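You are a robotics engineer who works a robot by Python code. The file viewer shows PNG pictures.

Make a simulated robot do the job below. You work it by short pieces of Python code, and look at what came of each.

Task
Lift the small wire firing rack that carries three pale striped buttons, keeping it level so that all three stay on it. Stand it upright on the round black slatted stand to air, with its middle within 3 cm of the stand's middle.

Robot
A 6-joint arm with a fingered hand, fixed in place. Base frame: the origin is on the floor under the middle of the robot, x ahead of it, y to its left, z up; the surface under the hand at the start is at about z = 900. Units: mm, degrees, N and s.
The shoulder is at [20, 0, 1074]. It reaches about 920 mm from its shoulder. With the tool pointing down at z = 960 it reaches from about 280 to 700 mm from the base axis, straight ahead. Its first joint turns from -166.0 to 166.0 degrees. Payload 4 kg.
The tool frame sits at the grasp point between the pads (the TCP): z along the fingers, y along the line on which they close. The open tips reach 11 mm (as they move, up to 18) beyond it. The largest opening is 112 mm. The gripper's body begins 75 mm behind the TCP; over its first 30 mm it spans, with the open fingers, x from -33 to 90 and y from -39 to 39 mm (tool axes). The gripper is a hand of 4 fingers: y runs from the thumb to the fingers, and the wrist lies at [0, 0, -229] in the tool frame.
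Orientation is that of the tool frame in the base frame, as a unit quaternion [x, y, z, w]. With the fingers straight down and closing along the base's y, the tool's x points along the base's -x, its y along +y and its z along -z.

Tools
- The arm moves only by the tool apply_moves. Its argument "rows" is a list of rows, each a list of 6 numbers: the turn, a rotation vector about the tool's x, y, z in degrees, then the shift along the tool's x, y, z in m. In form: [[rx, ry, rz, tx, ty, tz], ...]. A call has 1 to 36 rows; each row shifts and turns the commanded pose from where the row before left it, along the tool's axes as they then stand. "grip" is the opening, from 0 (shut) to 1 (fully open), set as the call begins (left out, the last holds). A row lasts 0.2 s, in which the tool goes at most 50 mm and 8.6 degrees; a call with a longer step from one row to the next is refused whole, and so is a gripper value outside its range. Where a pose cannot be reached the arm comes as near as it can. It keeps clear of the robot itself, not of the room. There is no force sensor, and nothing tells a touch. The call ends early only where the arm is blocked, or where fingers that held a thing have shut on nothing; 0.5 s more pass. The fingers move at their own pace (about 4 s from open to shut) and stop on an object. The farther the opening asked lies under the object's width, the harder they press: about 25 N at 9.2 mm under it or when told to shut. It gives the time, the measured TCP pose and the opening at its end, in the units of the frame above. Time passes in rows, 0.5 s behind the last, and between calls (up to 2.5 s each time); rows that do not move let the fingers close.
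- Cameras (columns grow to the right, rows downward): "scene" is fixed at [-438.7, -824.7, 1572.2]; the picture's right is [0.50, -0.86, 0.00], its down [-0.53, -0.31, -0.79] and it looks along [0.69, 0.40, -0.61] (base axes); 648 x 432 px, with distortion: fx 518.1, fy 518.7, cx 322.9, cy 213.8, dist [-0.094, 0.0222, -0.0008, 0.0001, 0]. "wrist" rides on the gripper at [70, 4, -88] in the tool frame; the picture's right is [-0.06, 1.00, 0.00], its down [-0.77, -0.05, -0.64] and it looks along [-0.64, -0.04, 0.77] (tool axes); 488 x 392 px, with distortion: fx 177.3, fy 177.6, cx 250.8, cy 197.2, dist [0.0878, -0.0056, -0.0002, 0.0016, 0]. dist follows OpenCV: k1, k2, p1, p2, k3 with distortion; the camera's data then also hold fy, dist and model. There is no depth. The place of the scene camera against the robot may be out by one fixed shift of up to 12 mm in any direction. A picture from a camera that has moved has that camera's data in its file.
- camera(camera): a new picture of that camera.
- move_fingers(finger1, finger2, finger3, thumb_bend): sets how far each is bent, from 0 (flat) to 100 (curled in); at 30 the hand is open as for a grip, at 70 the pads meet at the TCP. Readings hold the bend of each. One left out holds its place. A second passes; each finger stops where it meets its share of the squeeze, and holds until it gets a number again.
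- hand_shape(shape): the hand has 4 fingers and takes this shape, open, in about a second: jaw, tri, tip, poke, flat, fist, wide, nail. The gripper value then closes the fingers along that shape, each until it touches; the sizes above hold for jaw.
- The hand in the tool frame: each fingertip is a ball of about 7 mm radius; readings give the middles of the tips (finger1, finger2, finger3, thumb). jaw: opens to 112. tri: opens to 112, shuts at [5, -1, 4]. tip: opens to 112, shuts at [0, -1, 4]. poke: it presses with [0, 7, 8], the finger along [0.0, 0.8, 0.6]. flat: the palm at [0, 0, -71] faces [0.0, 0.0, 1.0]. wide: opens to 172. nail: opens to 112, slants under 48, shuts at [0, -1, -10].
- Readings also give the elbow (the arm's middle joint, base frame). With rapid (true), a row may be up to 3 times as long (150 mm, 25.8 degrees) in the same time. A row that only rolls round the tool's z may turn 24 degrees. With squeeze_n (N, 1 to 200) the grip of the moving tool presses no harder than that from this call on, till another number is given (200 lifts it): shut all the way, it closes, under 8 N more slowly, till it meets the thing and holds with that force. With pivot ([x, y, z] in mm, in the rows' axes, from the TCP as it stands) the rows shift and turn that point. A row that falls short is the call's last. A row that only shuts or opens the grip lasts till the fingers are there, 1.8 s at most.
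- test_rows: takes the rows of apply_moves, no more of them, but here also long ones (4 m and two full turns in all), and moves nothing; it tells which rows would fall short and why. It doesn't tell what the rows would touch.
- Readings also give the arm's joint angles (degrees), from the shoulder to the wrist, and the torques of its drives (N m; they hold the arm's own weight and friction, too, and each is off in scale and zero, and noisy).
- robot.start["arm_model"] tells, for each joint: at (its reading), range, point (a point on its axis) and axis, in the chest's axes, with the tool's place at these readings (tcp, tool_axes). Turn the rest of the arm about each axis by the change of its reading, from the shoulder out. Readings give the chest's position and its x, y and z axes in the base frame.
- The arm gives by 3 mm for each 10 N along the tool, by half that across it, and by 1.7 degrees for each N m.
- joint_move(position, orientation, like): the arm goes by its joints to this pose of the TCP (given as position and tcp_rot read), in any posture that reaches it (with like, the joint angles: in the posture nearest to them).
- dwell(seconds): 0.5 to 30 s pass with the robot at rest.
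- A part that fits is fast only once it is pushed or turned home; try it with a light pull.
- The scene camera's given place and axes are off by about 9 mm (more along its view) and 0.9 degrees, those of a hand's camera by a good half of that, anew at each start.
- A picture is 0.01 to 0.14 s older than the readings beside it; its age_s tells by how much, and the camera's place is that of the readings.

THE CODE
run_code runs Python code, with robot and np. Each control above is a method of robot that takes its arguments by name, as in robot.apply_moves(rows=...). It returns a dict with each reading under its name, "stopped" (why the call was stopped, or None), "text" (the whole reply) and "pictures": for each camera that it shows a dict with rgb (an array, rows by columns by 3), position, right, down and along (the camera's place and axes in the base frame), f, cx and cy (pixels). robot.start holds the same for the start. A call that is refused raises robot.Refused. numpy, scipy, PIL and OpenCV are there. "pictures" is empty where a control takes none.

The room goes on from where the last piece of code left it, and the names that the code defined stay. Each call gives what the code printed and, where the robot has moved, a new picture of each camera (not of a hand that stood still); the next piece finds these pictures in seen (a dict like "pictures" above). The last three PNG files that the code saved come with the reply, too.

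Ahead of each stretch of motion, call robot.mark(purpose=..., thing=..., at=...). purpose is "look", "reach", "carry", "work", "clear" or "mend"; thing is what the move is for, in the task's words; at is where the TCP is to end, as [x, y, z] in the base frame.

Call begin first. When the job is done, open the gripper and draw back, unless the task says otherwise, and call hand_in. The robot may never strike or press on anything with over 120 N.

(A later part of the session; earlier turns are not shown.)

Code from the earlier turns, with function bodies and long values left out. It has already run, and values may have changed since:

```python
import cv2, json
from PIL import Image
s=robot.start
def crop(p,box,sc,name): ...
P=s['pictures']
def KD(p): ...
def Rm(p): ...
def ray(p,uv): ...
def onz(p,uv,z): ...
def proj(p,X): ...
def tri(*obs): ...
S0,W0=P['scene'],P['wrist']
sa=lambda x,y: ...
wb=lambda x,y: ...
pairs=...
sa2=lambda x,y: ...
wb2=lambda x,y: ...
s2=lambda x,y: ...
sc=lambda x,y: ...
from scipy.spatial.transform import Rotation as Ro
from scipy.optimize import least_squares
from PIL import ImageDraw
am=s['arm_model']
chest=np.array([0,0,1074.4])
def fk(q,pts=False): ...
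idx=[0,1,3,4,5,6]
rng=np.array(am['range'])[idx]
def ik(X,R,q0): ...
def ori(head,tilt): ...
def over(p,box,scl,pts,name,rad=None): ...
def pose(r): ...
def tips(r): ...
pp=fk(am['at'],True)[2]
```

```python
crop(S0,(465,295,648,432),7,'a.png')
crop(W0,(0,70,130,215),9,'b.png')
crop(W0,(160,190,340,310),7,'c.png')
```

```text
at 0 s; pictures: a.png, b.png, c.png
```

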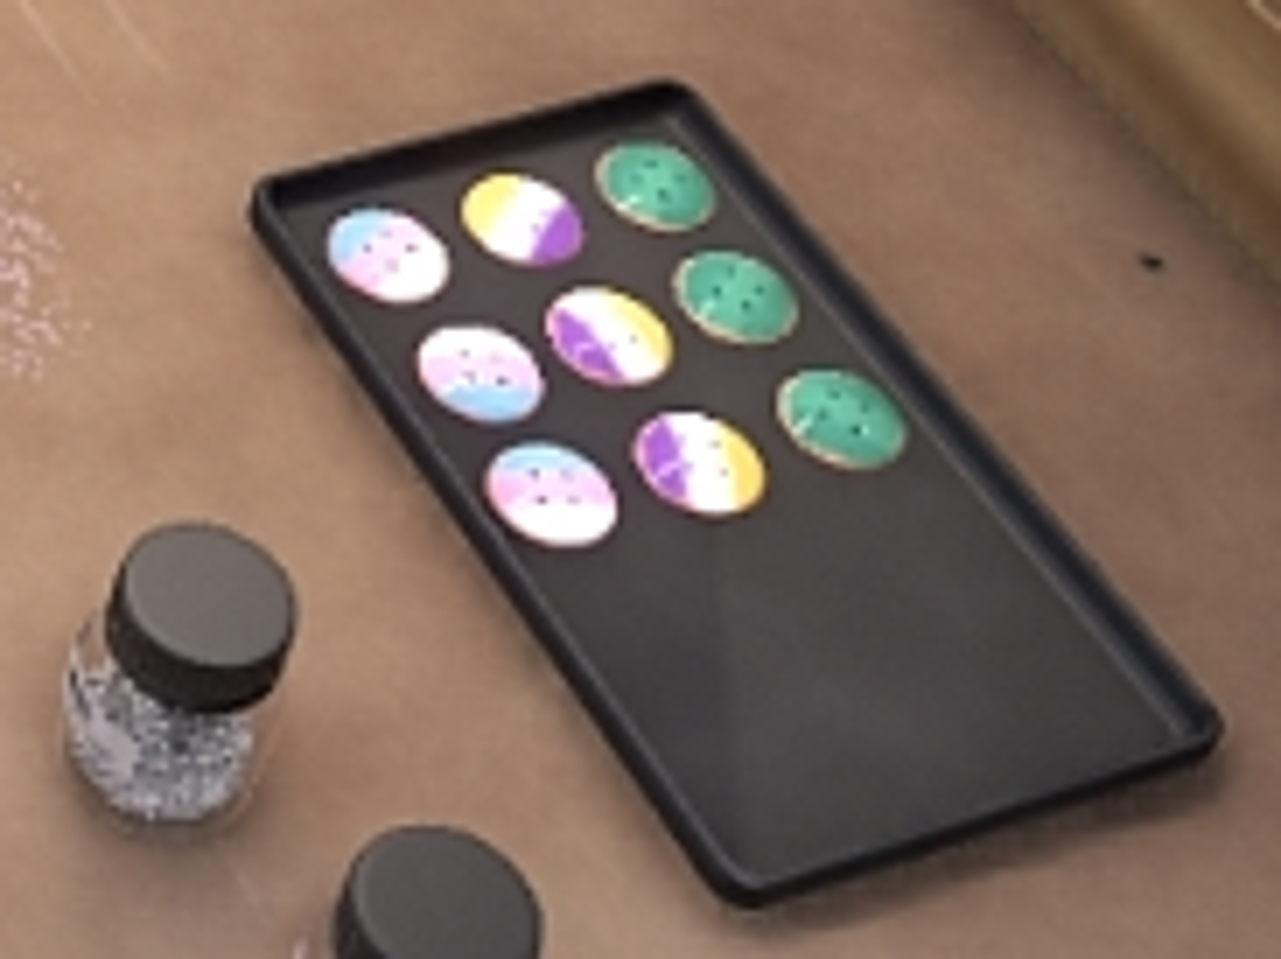

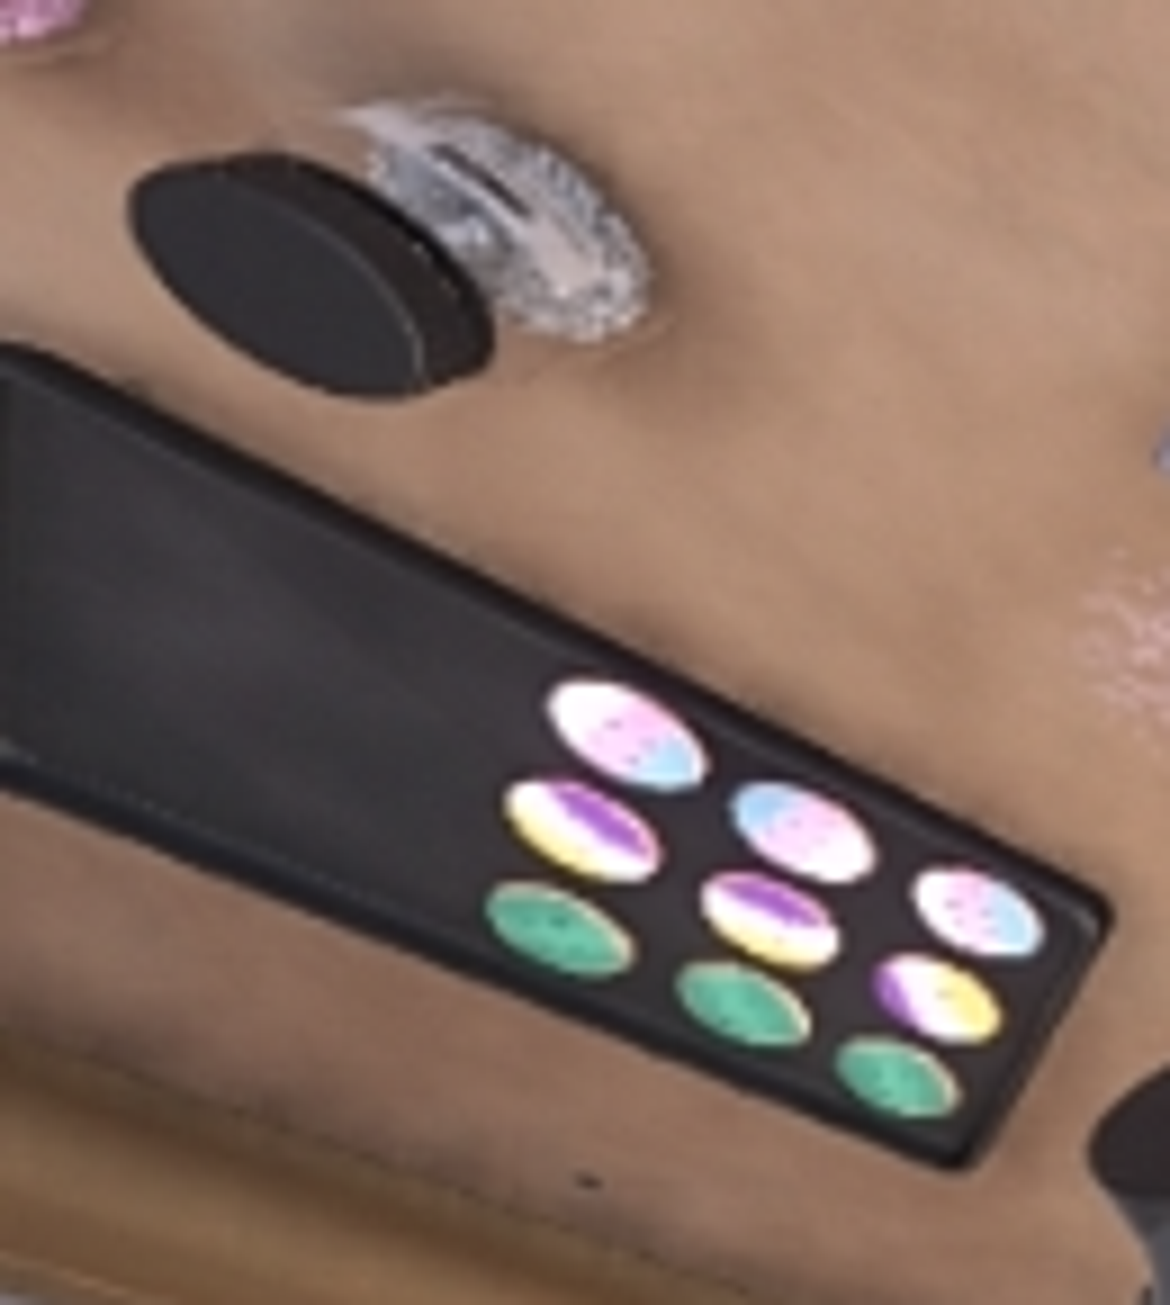

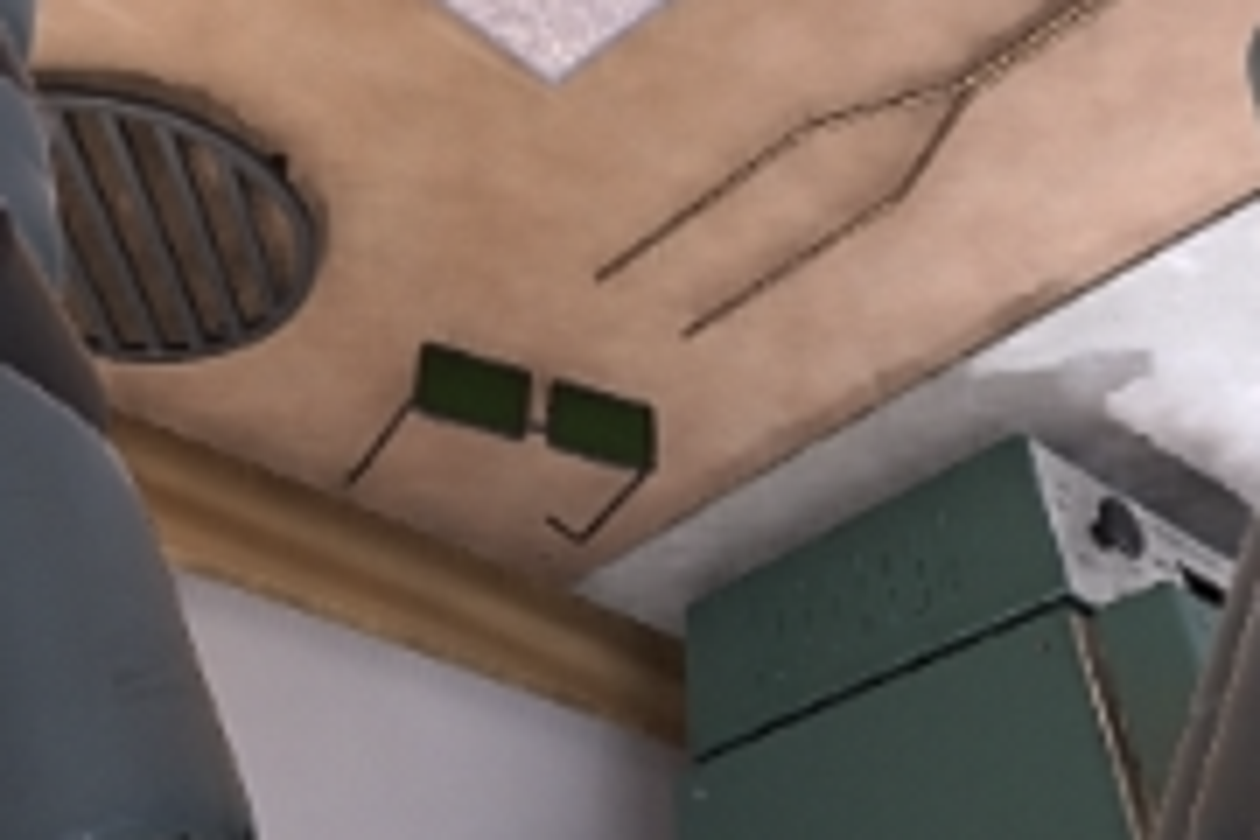

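```python
crop(S0,(320,95,500,220),7,'a.png')
crop(S0,(170,75,270,300),5,'b.png')
crop(W0,(335,45,488,290),5,'c.png')
```

```text
at 0 s; pictures: a.png, b.png, c.png
```

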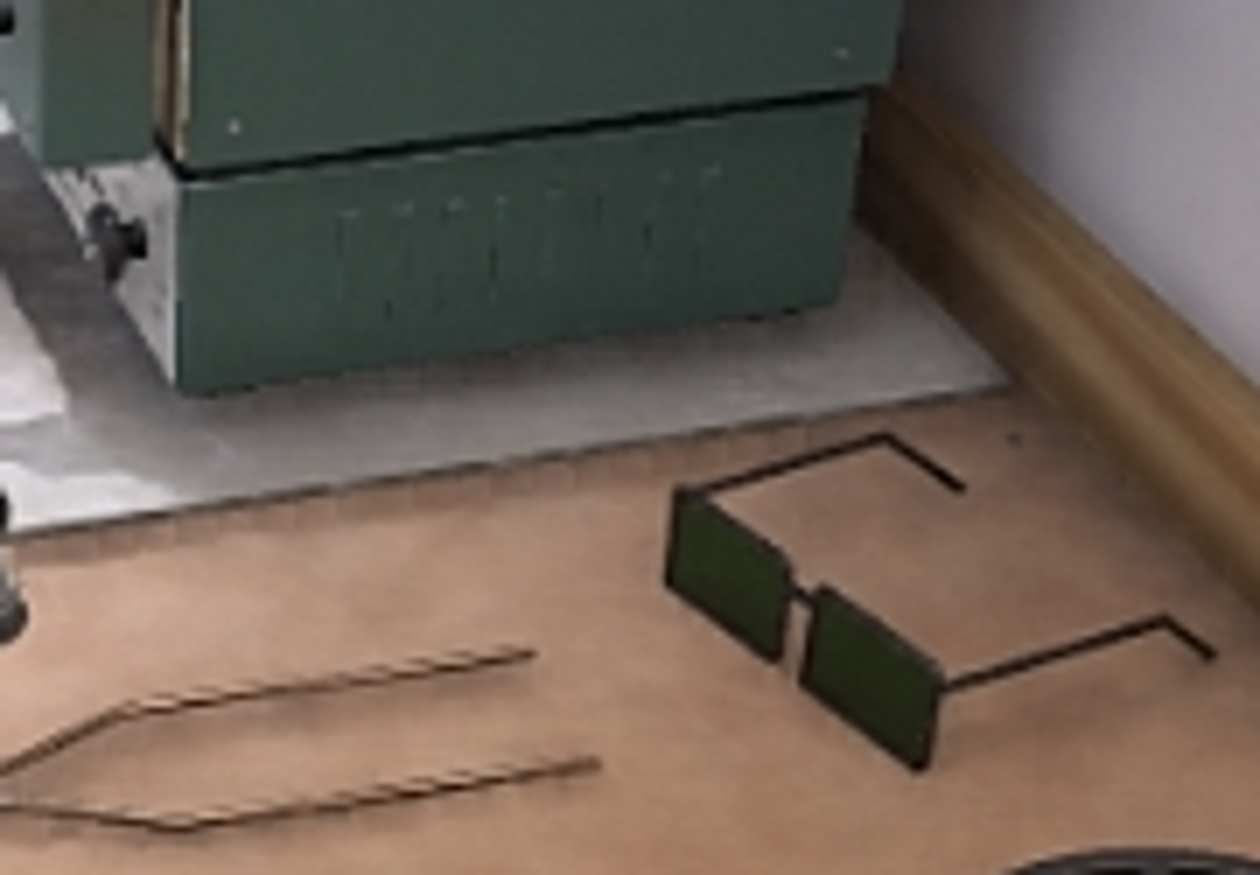

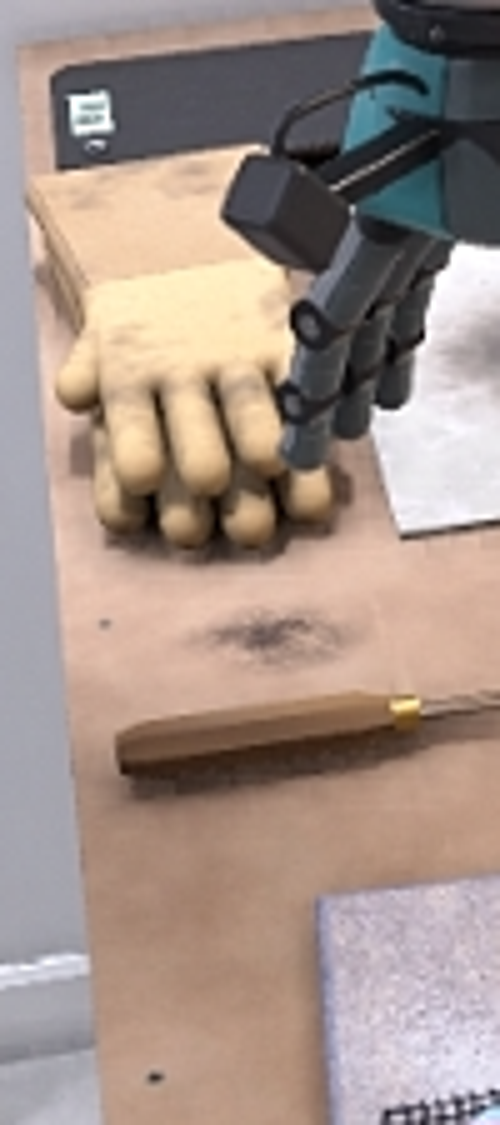

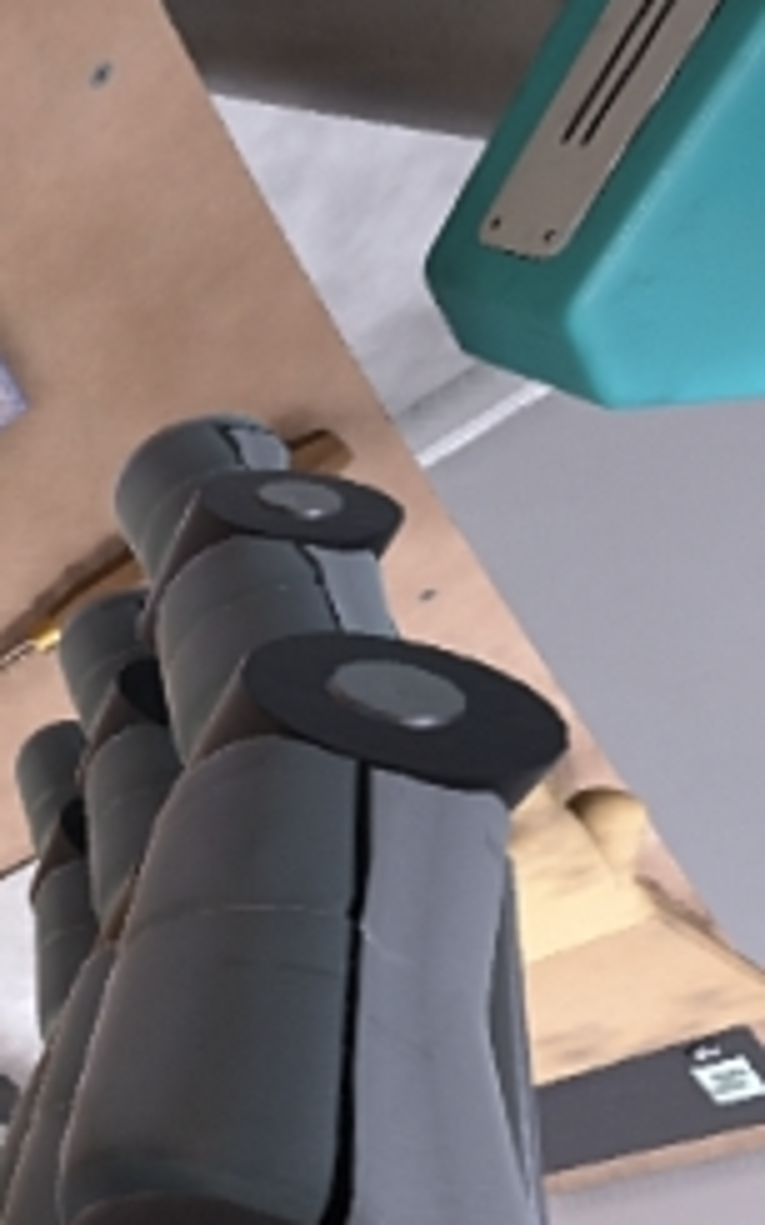

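```python
def C(x0,y0,k): return lambda x,y:(x0+x/k-.5,y0+y/k-.5)
A=C(465,295,7);B=C(0,70,9);Cw=C(160,190,7);D_=C(320,95,7);E=C(170,75,5);F=C(335,45,5);G=C(0,0,4)
pairs.update({'p1':(A(389,255),B(978,912)),'p2':(A(480,374),B(803,833)),'p3':(A(551,495),B(626,735)),
'p4':(A(522,219),B(937,998)),'p5':(A(609,336),B(770,920)),'p6':(A(699,464),B(582,831)),
'p7':(A(656,186),B(897,1077)),'p8':(A(736,297),B(743,1004)),'p9':(A(841,419),B(560,928)),
'lid':(A(207,593),B(275,283)),'spot2':(A(1151,263),B(588,1181)),'spot':(E(155,1077),F(101,74)),'spot3':(E(105,624),F(428,596)),
'spot4':(D_(1014,439),Cw(546,557)),'f1':(D_(600,764),Cw(596,279)),'f2':(D_(536,654),Cw(683,336)),
'g1':(D_(922,772),Cw(425,343)),'g2':(D_(886,437),Cw(581,540)),'k1':(D_(235,126),Cw(1046,647)),'k2':(D_(841,53),Cw(699,794)),'k3':(D_(178,392),Cw(1027,434)),
'lab':(E(90,113),F(728,1080)),'r1':(G(623,981),F(550,236)),'r2':(G(632,1009),F(495,223))})
H=C(205,90,8);I=C(0,0,3)
# views: name -> (picture, reading, kind)
views={'S0':(S0,s,'s'),'W0':(W0,s,'w')}
obs=[]
for k,(a,b) in pairs.items():
    sg=1.0 if k[0] in 'ct' else .4
    obs+= [(k,'S0',a,sg),(k,'W0',b,sg)]
T0=tips(s)
known=[(T0[i],'S0',H(*u),1.0) for i,u in enumerate([(208,594),(281,547),(349,499),(897,732)])]+[(T0[i],'W0',I(*u),3.) for i,u in enumerate([(1125,427),(1080,524),(1050,598),(448,558)])]
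planes=[['spot','spot2','spot3','spot4'],['t1','t2','t3'],['p%d'%i for i in range(1,10)],['b1','b2','b3'],['c1','c2','c3','c4']]
def corr(p,kind,v):
    d=v[:6] if kind=='s' else v[6:12]
    R=Rm(p);U,_,Vt=np.linalg.svd(R);R=U@Vt;q=dict(p);q['position']=np.array(p['position'])+R@d[:3]
    R2=R@Ro.from_rotvec(np.radians(d[3:])).as_matrix();q['right'],q['down'],q['along']=R2.T;return q
def BA(v0=None,verbose=True):
    names=sorted({o[0] for o in obs});v0=np.zeros(12) if v0 is None else v0
    cv={n:corr(p,k,v0) for n,(p,r,k) in views.items()}
    X0=np.array([tri(*[(cv[o[1]],o[2]) for o in obs if o[0]==n])[0] for n in names])
    ni={n:i for i,n in enumerate(names)}
    def f(v):
        cv={n:corr(p,k,v) for n,(p,r,k) in views.items()};X=v[12:].reshape(-1,3);r=[]
        for vn in views:
            oo=[(X[ni[o[0]]],o[2],o[3]) for o in obs if o[1]==vn]+[(o[0],o[2],o[3]) for o in known if o[1]==vn]
            if oo: r.append(((proj(cv[vn],[o[0] for o in oo])-np.array([o[1] for o in oo]))/np.array([o[2] for o in oo])[:,None]).ravel())
        for pl in planes:
            z=np.array([X[ni[n],2] for n in pl]);r.append((z-z.mean())/.5)
        r.append(v[:12]/np.array([7,7,10,.6,.6,.6,3,3,4,.35,.35,.35]))
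        return np.concatenate(r)
    r=least_squares(f,np.r_[v0,X0.ravel()],loss='soft_l1',f_scale=2)
    sd=np.sqrt(np.diag(np.linalg.inv(r.jac.T@r.jac)))
    X={n:r.x[12+3*i:15+3*i] for n,i in ni.items()}
    if verbose:
        print('cost',r.cost,len(r.fun)-len(r.x),r.x[:12],sd[:12])
        cv={n:corr(p,k,r.x) for n,(p,_,k) in views.items()}
        for n,i in ni.items(): print(n,X[n],sd[12+3*i:15+3*i],[(o[1],round(float(np.linalg.norm(proj(cv[o[1]],X[n])[0]-o[2])),1)) for o in obs if o[0]==n])
    return r.x[:12],X
cal,XX=BA()
Sc=corr(S0,'s',cal);Wc=corr(W0,'w',cal)
for z in (910,915,920,925): print(onz(Sc,sc(470,355),z))
```

```text
cost 11.496960621136735 73 [-3.75  6.86 -0.59  0.62 -0.08  0.6  -2.3   4.78  4.87 -0.37  0.14 -0.2 ] [3.33 2.82 6.69 0.22 0.26 0.21 1.05 0.9  1.37 0.24 0.21 0.24]
b1 [  30.32 -443.22  932.19] [1.79 1.29 3.86] [('S0', 0.0), ('W0', 0.0)]
b2 [  -1.26 -444.09  932.21] [1.63 1.29 3.85] [('S0', 0.1), ('W0', 0.1)]
b3 [   3.36 -477.06  932.18] [1.66 1.2  3.85] [('S0', 0.0), ('W0', 0.0)]
c1 [  22.2  -397.42  926.85] [2.11 2.04 4.2 ] [('S0', 0.4), ('W0', 0.3)]
c2 [  62.66 -438.8   926.87] [2.47 1.87 4.2 ] [('S0', 0.3), ('W0', 0.3)]
c3 [   1.98 -503.56  926.79] [1.97 1.64 4.19] [('S0', 0.6), ('W0', 0.4)]
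c4 [ -41.43 -463.27  926.9 ] [1.75 1.65 4.19] [('S0', 0.5), ('W0', 0.3)]
f1 [ 437.15 -517.73  903.63] [7.11 2.46 5.4 ] [('S0', 0.1), ('W0', 0.1)]
f2 [ 478.44 -477.79  907.42] [8.03 2.66 5.69] [('S0', 0.1), ('W0', 0.1)]
g1 [ 481.7  -607.55  903.81] [7.44 2.97 5.21] [('S0', 0.0), ('W0', 0.1)]
g2 [ 630.22 -541.22  928.44] [10.03  3.28  5.56] [('S0', 0.0), ('W0', 0.1)]
k1 [ 571.22 -317.4  1016.83] [11.16  4.46  5.55] [('S0', 0.1), ('W0', 0.1)]
k2 [ 718.11 -481.99 1022.52] [11.23  3.57  4.71] [('S0', 0.0), ('W0', 0.0)]
k3 [ 565.06 -300.45  911.13] [12.21  5.07  7.72] [('S0', 0.0), ('W0', 0.1)]
lab [612.07 265.62 916.86] [20.99 23.37 12.63] [('S0', 0.0), ('W0', 0.0)]
lid [  35.98 -813.05  962.32] [2.49 3.76 3.63] [('S0', 0.1), ('W0', 0.2)]
p1 [ 191.17 -824.2   909.46] [3.7  4.14 4.2 ] [('S0', 0.1), ('W0', 0.2)]
p2 [ 166.27 -851.26  909.49] [3.54 4.4  4.2 ] [('S0', 0.1), ('W0', 0.2)]
p3 [ 139.49 -872.95  909.64] [3.38 4.6  4.2 ] [('S0', 0.1), ('W0', 0.2)]
p4 [ 217.32 -849.92  909.53] [4.01 4.46 4.21] [('S0', 0.0), ('W0', 0.1)]
p5 [ 191.14 -875.51  909.58] [3.82 4.7  4.21] [('S0', 0.0), ('W0', 0.1)]
p6 [ 163.89 -900.87  909.62] [3.66 4.95 4.21] [('S0', 0.1), ('W0', 0.3)]
p7 [ 243.45 -876.55  909.47] [4.34 4.8  4.21] [('S0', 0.1), ('W0', 0.1)]
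p8 [ 217.1  -899.82  909.52] [4.13 5.02 4.21] [('S0', 0.1), ('W0', 0.1)]
p9 [ 191.94 -927.4   909.47] [3.97 5.29 4.21] [('S0', 0.1), ('W0', 0.1)]
r1 [  80.27 -114.55  882.51] [2.86 4.86 5.14] [('S0', 0.4), ('W0', 0.2)]
r2 [  78.09 -121.44  866.43] [2.89 4.97 5.48] [('S0', 0.8), ('W0', 0.5)]
spot [  11.82 -300.71  904.  ] [1.82 2.58 4.31] [('S0', 0.1), ('W0', 0.1)]
spot2 [ 280.81 -988.81  904.02] [4.99 6.18 4.33] [('S0', 0.1), ('W0', 0.1)]
spot3 [219.71 -93.23 903.92] [4.11 4.95 4.34] [('S0', 0.3), ('W0', 0.2)]
spot4 [ 693.35 -570.42  903.89] [9.9  3.74 4.35] [('S0', 0.2), ('W0', 0.3)]
t1 [ 113.7  -295.69  910.62] [3.21 3.18 4.62] [('S0', 0.2), ('W0', 0.2)]
t2 [ 307.63 -524.11  910.61] [5.55 2.56 4.62] [('S0', 0.3), ('W0', 0.3)]
t3 [  80.55 -718.9   910.65] [2.9  3.13 4.59] [('S0', 0.2), ('W0', 0.2)]
[ 387.95 -725.13  910.  ]
[ 381.61 -725.88  915.  ]
[ 375.28 -726.63  920.  ]
[ 368.94 -727.38  925.  ]
at 0 s; pictures: none, as the robot has not moved
```

```python
def jac(q):
    J=[];x0,r0=fk(q)
    for i in idx:
        q2=np.array(q,float);q2[i]+=.01;x,r=fk(q2);J.append(np.r_[(x-x0)/300,Ro.from_matrix(r@r0.T).as_rotvec()]/np.radians(.01))
    return np.array(J).T
cen=np.mean([XX[k] for k in('c1','c2','c3','c4')],0);ax=XX['c1']+XX['c2']-XX['c3']-XX['c4'];a2=XX['c2']+XX['c3']-XX['c1']-XX['c4']
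print(cen,np.degrees(np.arctan2(ax[1],ax[0])),np.degrees(np.arctan2(a2[1],a2[0])),np.linalg.norm(ax)/2,np.linalg.norm(a2)/2)
Rp=ori(-44,31);u=np.array([np.cos(np.radians(-44)),np.sin(np.radians(-44)),0])
Xp=np.r_[cen[:2],1000]-u*20
qp,e=ik(Xp,Rp,[105,30,0,120,-25,10,30]);print(Xp,qp,e)
q0=np.array(s['joint angles'])
for a in np.linspace(0,1,11):
    q=q0+(qp-q0)*a;x,r=fk(q);print(round(a,1),x,r[:,2],round(np.linalg.det(jac(q)),3))
over(Sc,(230,275,320,355),10,[XX[k] for k in('c1','c2','c3','c4')]+[np.r_[XX[k][:2],910.6] for k in('c1','c2','c3','c4')],'a.png')
```

```text
[  11.35 -450.76  926.85] 46.4132990047265 -44.234052898883 90.15397266948534 58.53195928436812
[  -3.04 -436.87 1000.  ] [112.96  22.04   0.   125.22 -30.35  17.95  34.4 ] 2.957919162706709e-13
0.0 [  34.64 -471.67 1202.32] [ 0. -0. -1.] 0.274
0.1 [ -14.66 -475.43 1181.39] [-0.12  0.03 -0.99] 0.026
0.2 [ -55.78 -480.3  1159.4 ] [-0.21  0.04 -0.98] -0.272
0.3 [ -87.04 -485.06 1134.78] [-0.26  0.02 -0.97] -0.589
0.4 [-107.18 -488.15 1107.17] [-0.27 -0.02 -0.96] -0.891
0.5 [-115.39 -488.11 1077.59] [-0.24 -0.06 -0.97] -1.149
0.6 [-111.48 -484.01 1048.34] [-0.17 -0.11 -0.98] -1.342
0.7 [ -96.08 -475.7  1022.61] [-0.06 -0.17 -0.98] -1.455
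0.8 [ -70.85 -463.98 1003.95] [ 0.07 -0.23 -0.97] -1.484
0.9 [ -38.55 -450.39  995.63] [ 0.22 -0.29 -0.93] -1.435
1.0 [  -3.04 -436.87 1000.  ] [ 0.37 -0.36 -0.86] -1.318
at 0 s; pictures: a.png
```

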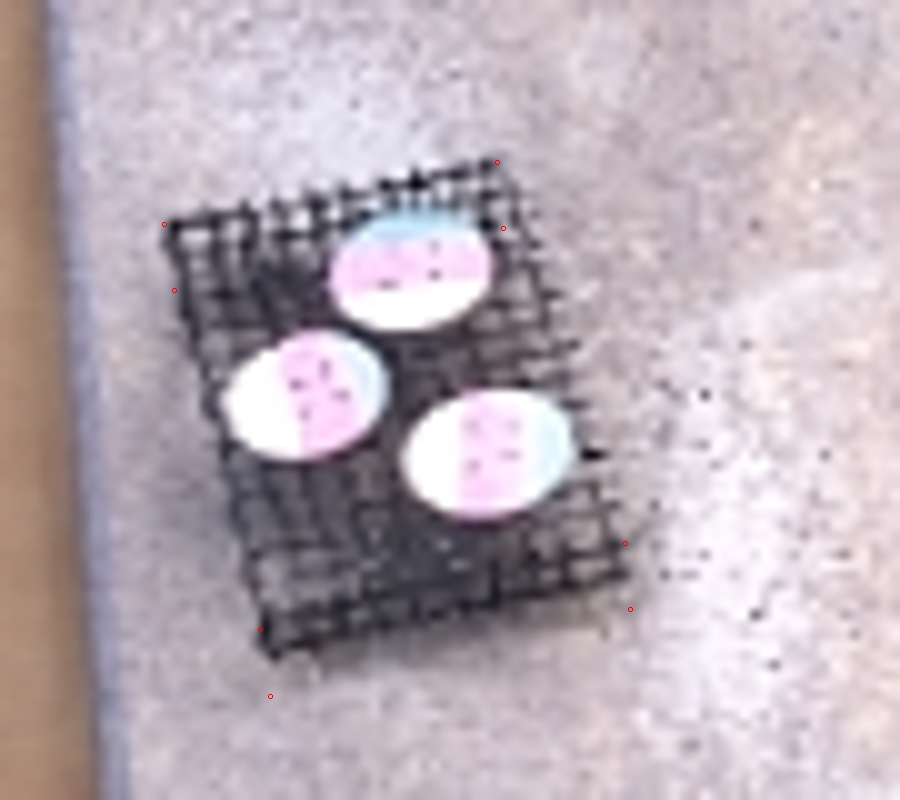

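```python
robot.mark(purpose="reach",thing="small wire firing rack",at=[float(v) for v in Xp])
r1=robot.joint_move(position=Xp.round(1).tolist(),orientation=Ro.from_matrix(Rp).as_quat().tolist(),like=qp.round(1).tolist())
print(r1['text'])
```

```text
t: 3.1
position: [-3.9, -437.6, 999.5]
tcp_rot: [0.893, -0.362, 0.248, 0.099]
opening: 112.1
shape: jaw
bend: [30.0, 30.0, 30.0, 30.0]
fingertips: [[18.8, 62.4, 5.0], [-0.2, 61.3, 5.4], [-19.0, 61.9, 4.6], [0.2, -64.2, 3.1]]
joint angles: [113.0, 22.0, 0.0, 125.1, -30.4, 18.1, 34.6]
joint torques: [-0.43, -14.37, -0.7, -5.45, -0.63, -0.3, 0.02]
elbow: [-45.9, -166.9, 1423.2]
chest position: [0.3, 0.6, 1074.8]
chest axes: [[1.0, 0.0, 0.0], [0.0, 1.0, 0.0], [0.0, 0.0, 1.0]]
at 3 s; pictures: scene, wrist
```

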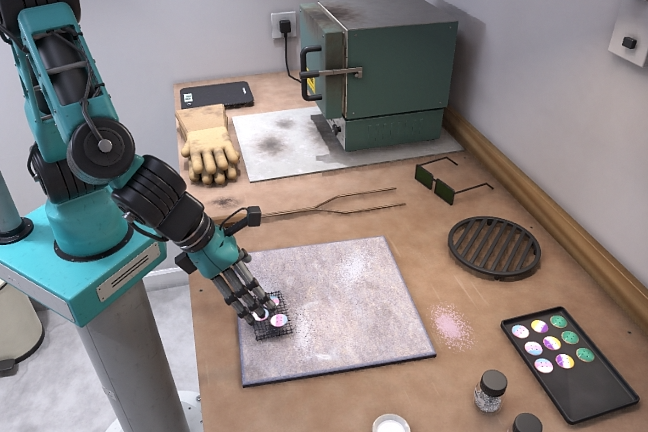

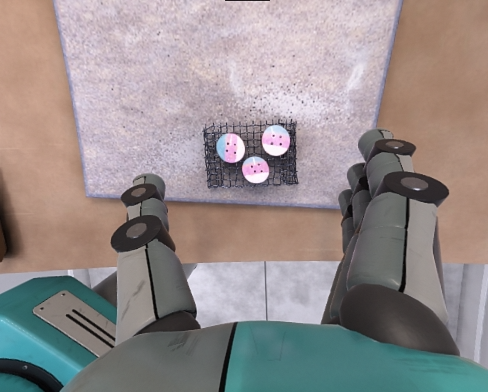

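```python
S1,W1=seen['scene'],seen['wrist']
crop(W1,(195,110,310,198),11,'a.png')
crop(S1,(200,250,310,350),10,'b.png')
crop(W1,(0,0,488,392),3,'c.png')
```

```text
at 3 s; pictures: a.png, b.png, c.png
```

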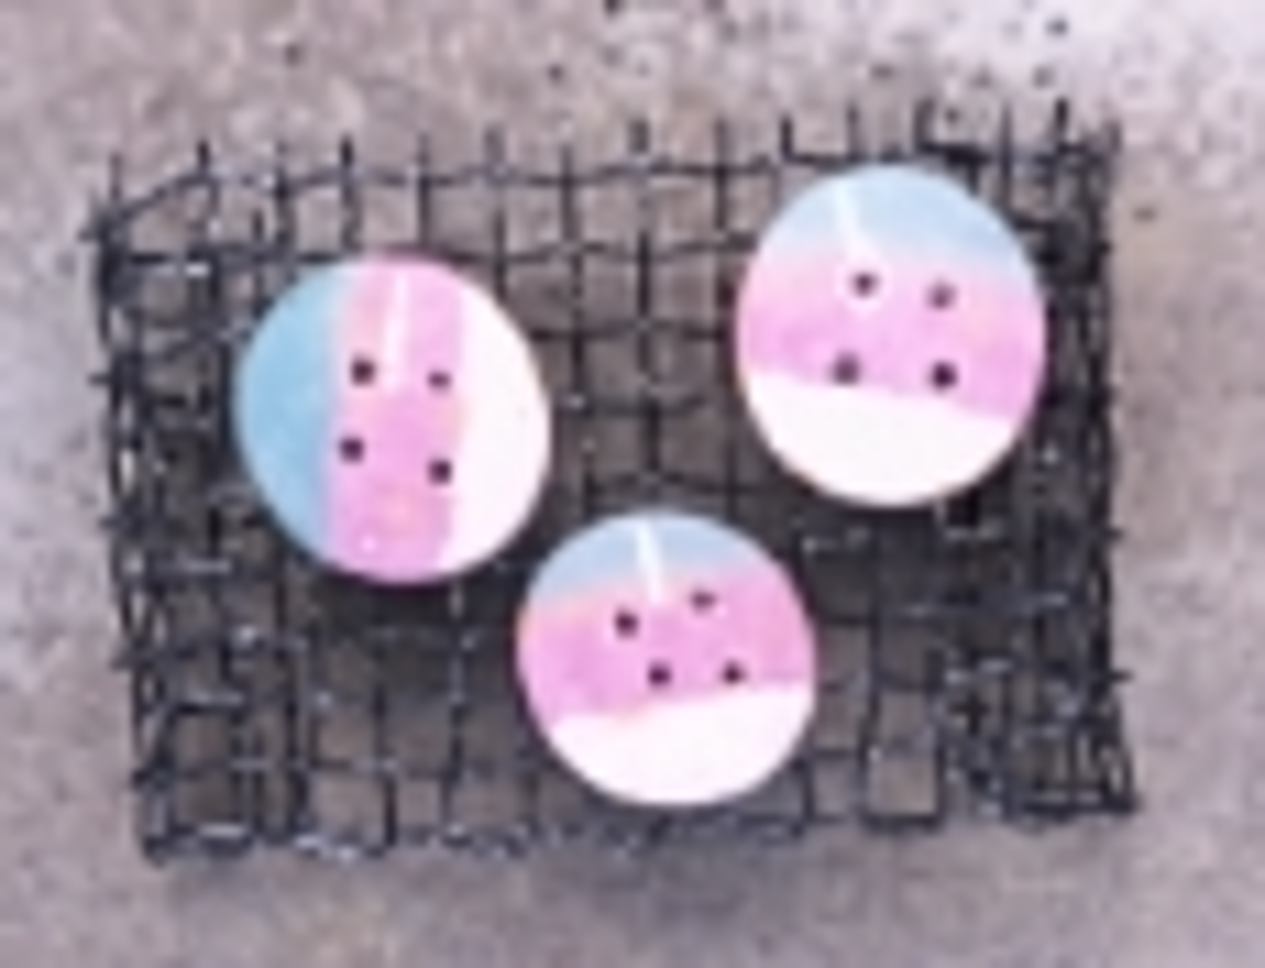

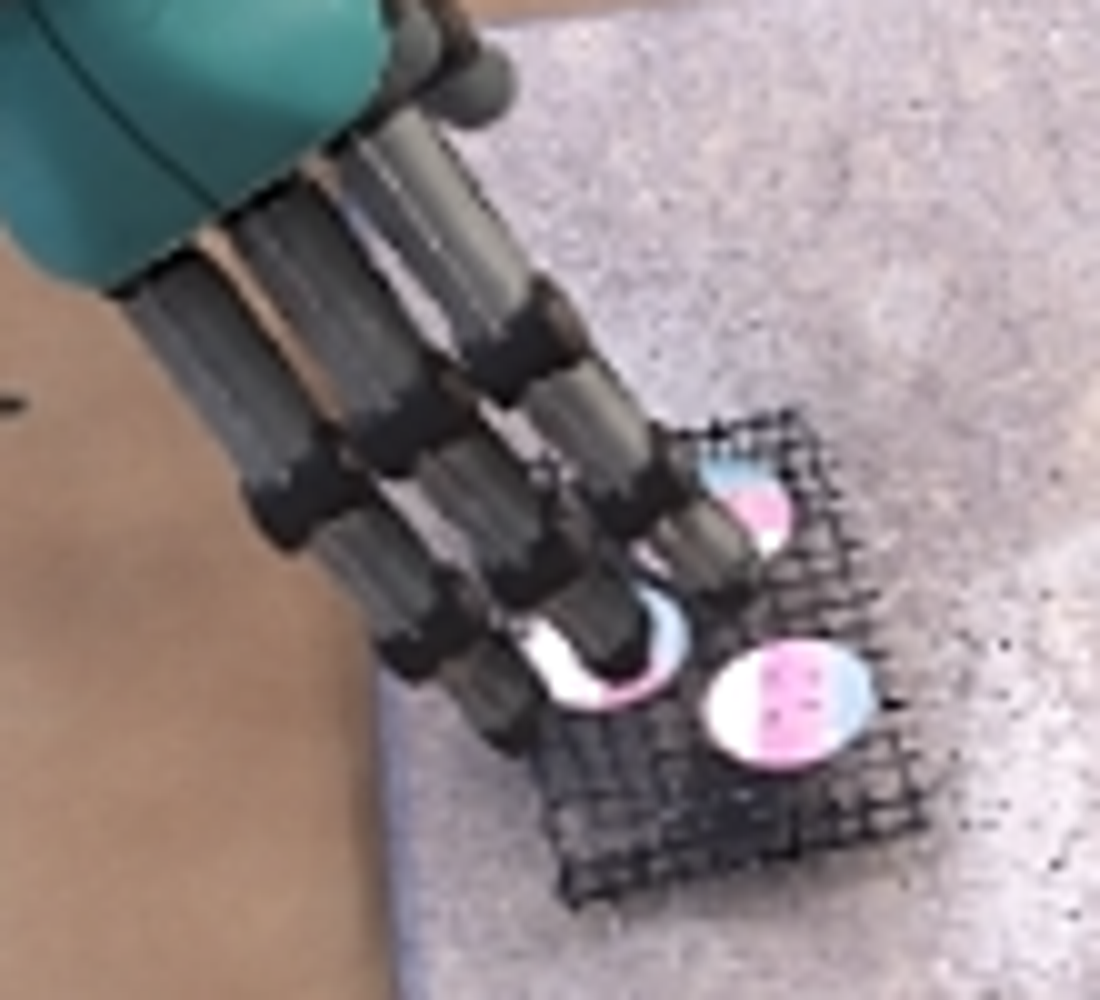

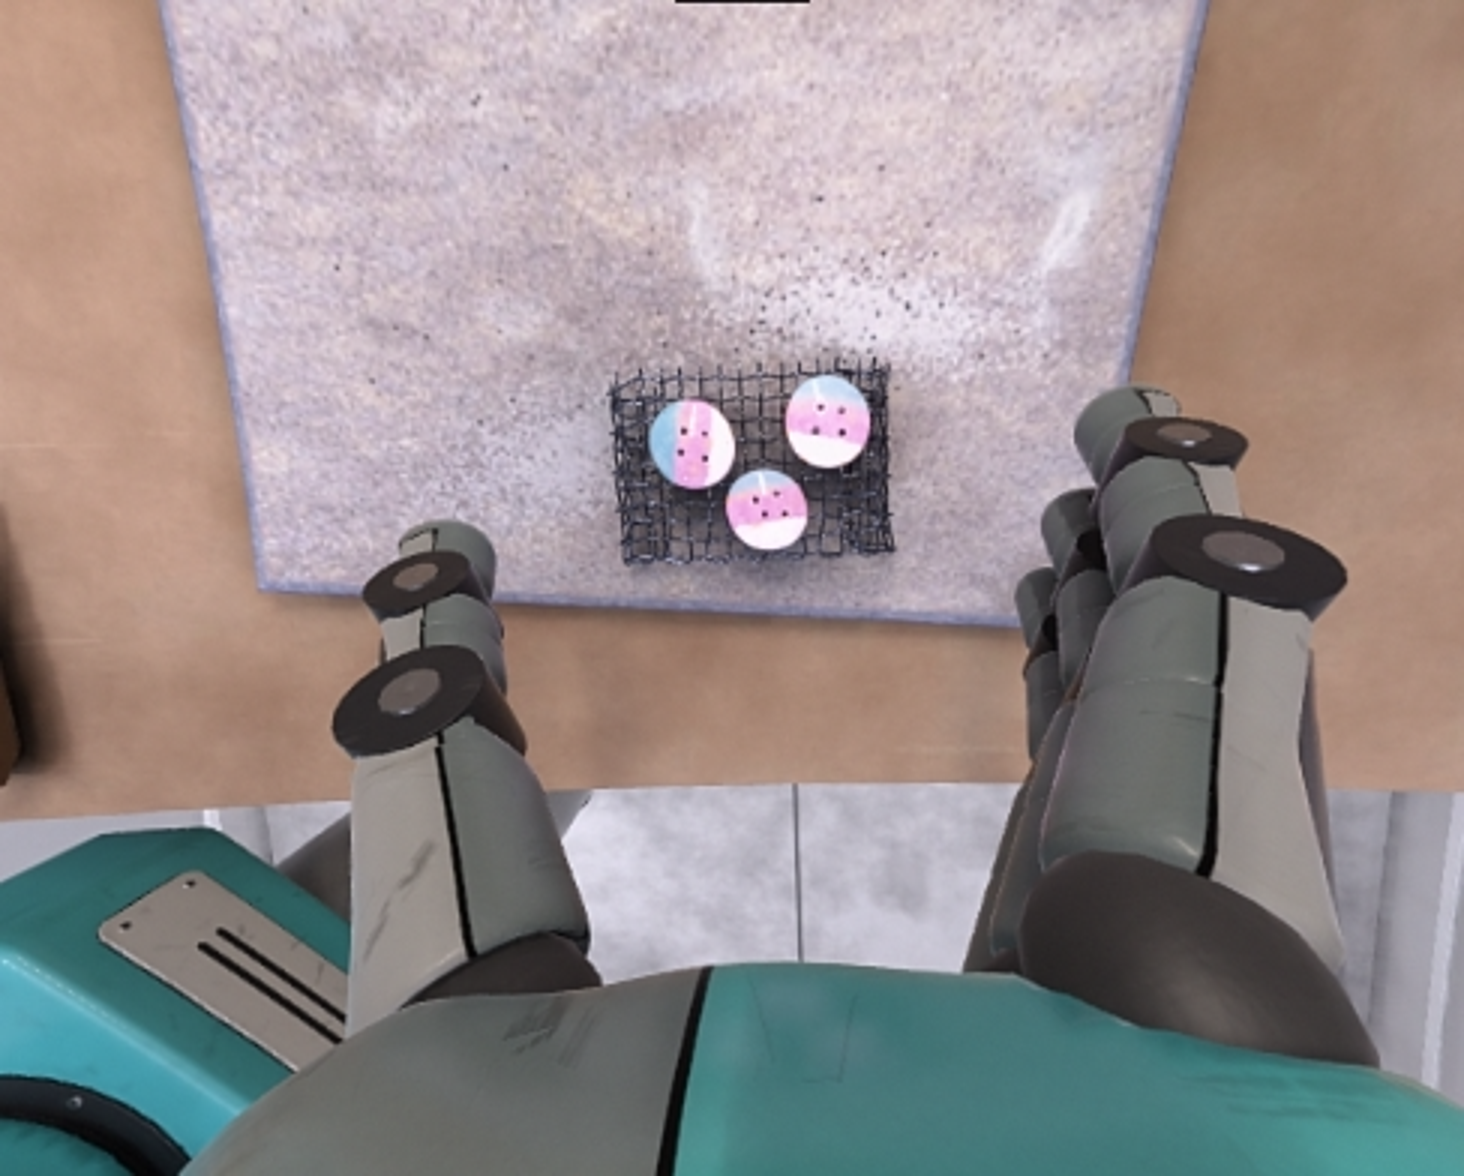

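```python
views['W1']=(W1,r1,'w');views['S1']=(S1,r1,'s')
J_=C(195,110,11);K_=C(200,250,10)
obs+=[('b1','W1',J_(393,419),.3),('b2','W1',J_(667,660),.3),('b3','W1',J_(892,336),.3),('t1','W1',I(257,591),.7),('r1','W1',I(126,926),.5),('r2','W1',I(190,884),.5)]
T1=tips(r1)
known+=[(T1[i],'S1',K_(*u_),1.0) for i,u_ in enumerate([(722,568),(612,638),(505,708),(474,85)])]
cal,XX=BA(cal)
def enh(p,g=.55): return (255*(p['rgb']/255.)**g).astype(np.uint8)
crop(enh(W1),(195,110,310,198),12,'a.png')
crop(enh(W0),(220,15,310,115),12,'b.png')
crop(enh(S0,.8),(235,280,305,350),16,'c.png')
```

```text
cost 16.493230129078995 93 [-3.36  9.54 -5.43  0.79 -0.05  0.52 -1.1   4.53  6.52 -0.58  0.22 -0.21] [2.62 2.52 2.75 0.18 0.19 0.16 0.62 0.8  1.01 0.17 0.14 0.2 ]
b1 [  33.34 -441.21  926.97] [0.51 0.41 1.32] [('S0', 0.1), ('W0', 0.1), ('W1', 0.1)]
b2 [   1.34 -442.42  927.02] [0.44 0.43 1.3 ] [('S0', 0.2), ('W0', 0.0), ('W1', 0.0)]
b3 [   5.96 -475.73  927.01] [0.42 0.36 1.27] [('S0', 0.0), ('W0', 0.1), ('W1', 0.0)]
c1 [  25.02 -395.11  921.61] [1.36 1.53 2.1 ] [('S0', 0.3), ('W0', 0.3)]
c2 [  66.04 -436.9   921.64] [1.62 1.5  2.11] [('S0', 0.4), ('W0', 0.3)]
c3 [   4.64 -502.48  921.56] [1.19 1.26 2.09] [('S0', 0.7), ('W0', 0.4)]
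c4 [ -39.29 -461.81  921.66] [0.94 1.24 2.08] [('S0', 0.4), ('W0', 0.2)]
f1 [ 445.52 -516.44  899.08] [4.45 1.85 3.62] [('S0', 0.1), ('W0', 0.1)]
f2 [ 487.39 -475.95  903.  ] [5.26 2.16 4.02] [('S0', 0.1), ('W0', 0.1)]
g1 [ 490.7  -607.35  899.36] [4.41 1.91 3.36] [('S0', 0.0), ('W0', 0.1)]
g2 [ 641.16 -540.08  924.71] [6.39 2.54 4.01] [('S0', 0.0), ('W0', 0.0)]
k1 [ 581.29 -313.35 1013.98] [8.33 3.88 4.6 ] [('S0', 0.1), ('W0', 0.1)]
k2 [ 729.73 -480.1  1020.37] [7.19 3.01 3.66] [('S0', 0.0), ('W0', 0.0)]
k3 [ 575.71 -296.    906.66] [9.51 4.48 6.38] [('S0', 0.1), ('W0', 0.1)]
lab [615.65 269.96 917.24] [19.68 21.83 11.55] [('S0', 0.0), ('W0', 0.0)]
lid [  39.3  -815.6   957.14] [1.48 1.41 1.52] [('S0', 0.2), ('W0', 0.2)]
p1 [ 196.63 -826.84  904.06] [1.98 1.57 1.79] [('S0', 0.1), ('W0', 0.2)]
p2 [ 171.4  -854.22  904.07] [1.97 1.64 1.78] [('S0', 0.1), ('W0', 0.1)]
p3 [ 144.29 -876.16  904.18] [1.96 1.69 1.78] [('S0', 0.1), ('W0', 0.2)]
p4 [ 223.16 -852.89  904.14] [2.15 1.71 1.79] [('S0', 0.1), ('W0', 0.1)]
p5 [ 196.64 -878.77  904.16] [2.13 1.76 1.79] [('S0', 0.1), ('W0', 0.1)]
p6 [ 169.04 -904.43  904.17] [2.13 1.83 1.79] [('S0', 0.1), ('W0', 0.2)]
p7 [ 249.7  -879.85  904.08] [2.33 1.85 1.8 ] [('S0', 0.1), ('W0', 0.1)]
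p8 [ 222.98 -903.4   904.11] [2.3  1.89 1.8 ] [('S0', 0.1), ('W0', 0.1)]
p9 [ 197.49 -931.29  904.04] [2.3  1.97 1.8 ] [('S0', 0.1), ('W0', 0.2)]
r1 [  83.01 -110.74  879.48] [1.69 2.92 2.49] [('S0', 0.6), ('W0', 0.1), ('W1', 0.2)]
r2 [  82.57 -113.07  856.94] [1.75 3.22 2.96] [('S0', 1.2), ('W0', 0.3), ('W1', 0.3)]
spot [  14.45 -297.46  898.82] [1.   1.32 1.92] [('S0', 0.1), ('W0', 0.1)]
spot2 [ 287.51 -993.41  898.82] [2.83 2.32 1.94] [('S0', 0.1), ('W0', 0.1)]
spot3 [225.05 -86.69 898.76] [2.65 2.76 1.98] [('S0', 0.3), ('W0', 0.2)]
spot4 [ 707.37 -569.31  898.74] [5.04 2.69 2.  ] [('S0', 0.1), ('W0', 0.2)]
t1 [ 117.95 -291.08  905.64] [1.87 2.1  2.6 ] [('S0', 0.6), ('W0', 0.4), ('W1', 0.2)]
t2 [ 314.44 -522.97  905.62] [3.65 2.09 2.6 ] [('S0', 0.3), ('W0', 0.3)]
t3 [  84.27 -720.18  905.64] [1.92 1.58 2.54] [('S0', 0.1), ('W0', 0.1)]
at 3 s; pictures: a.png, b.png, c.png
```

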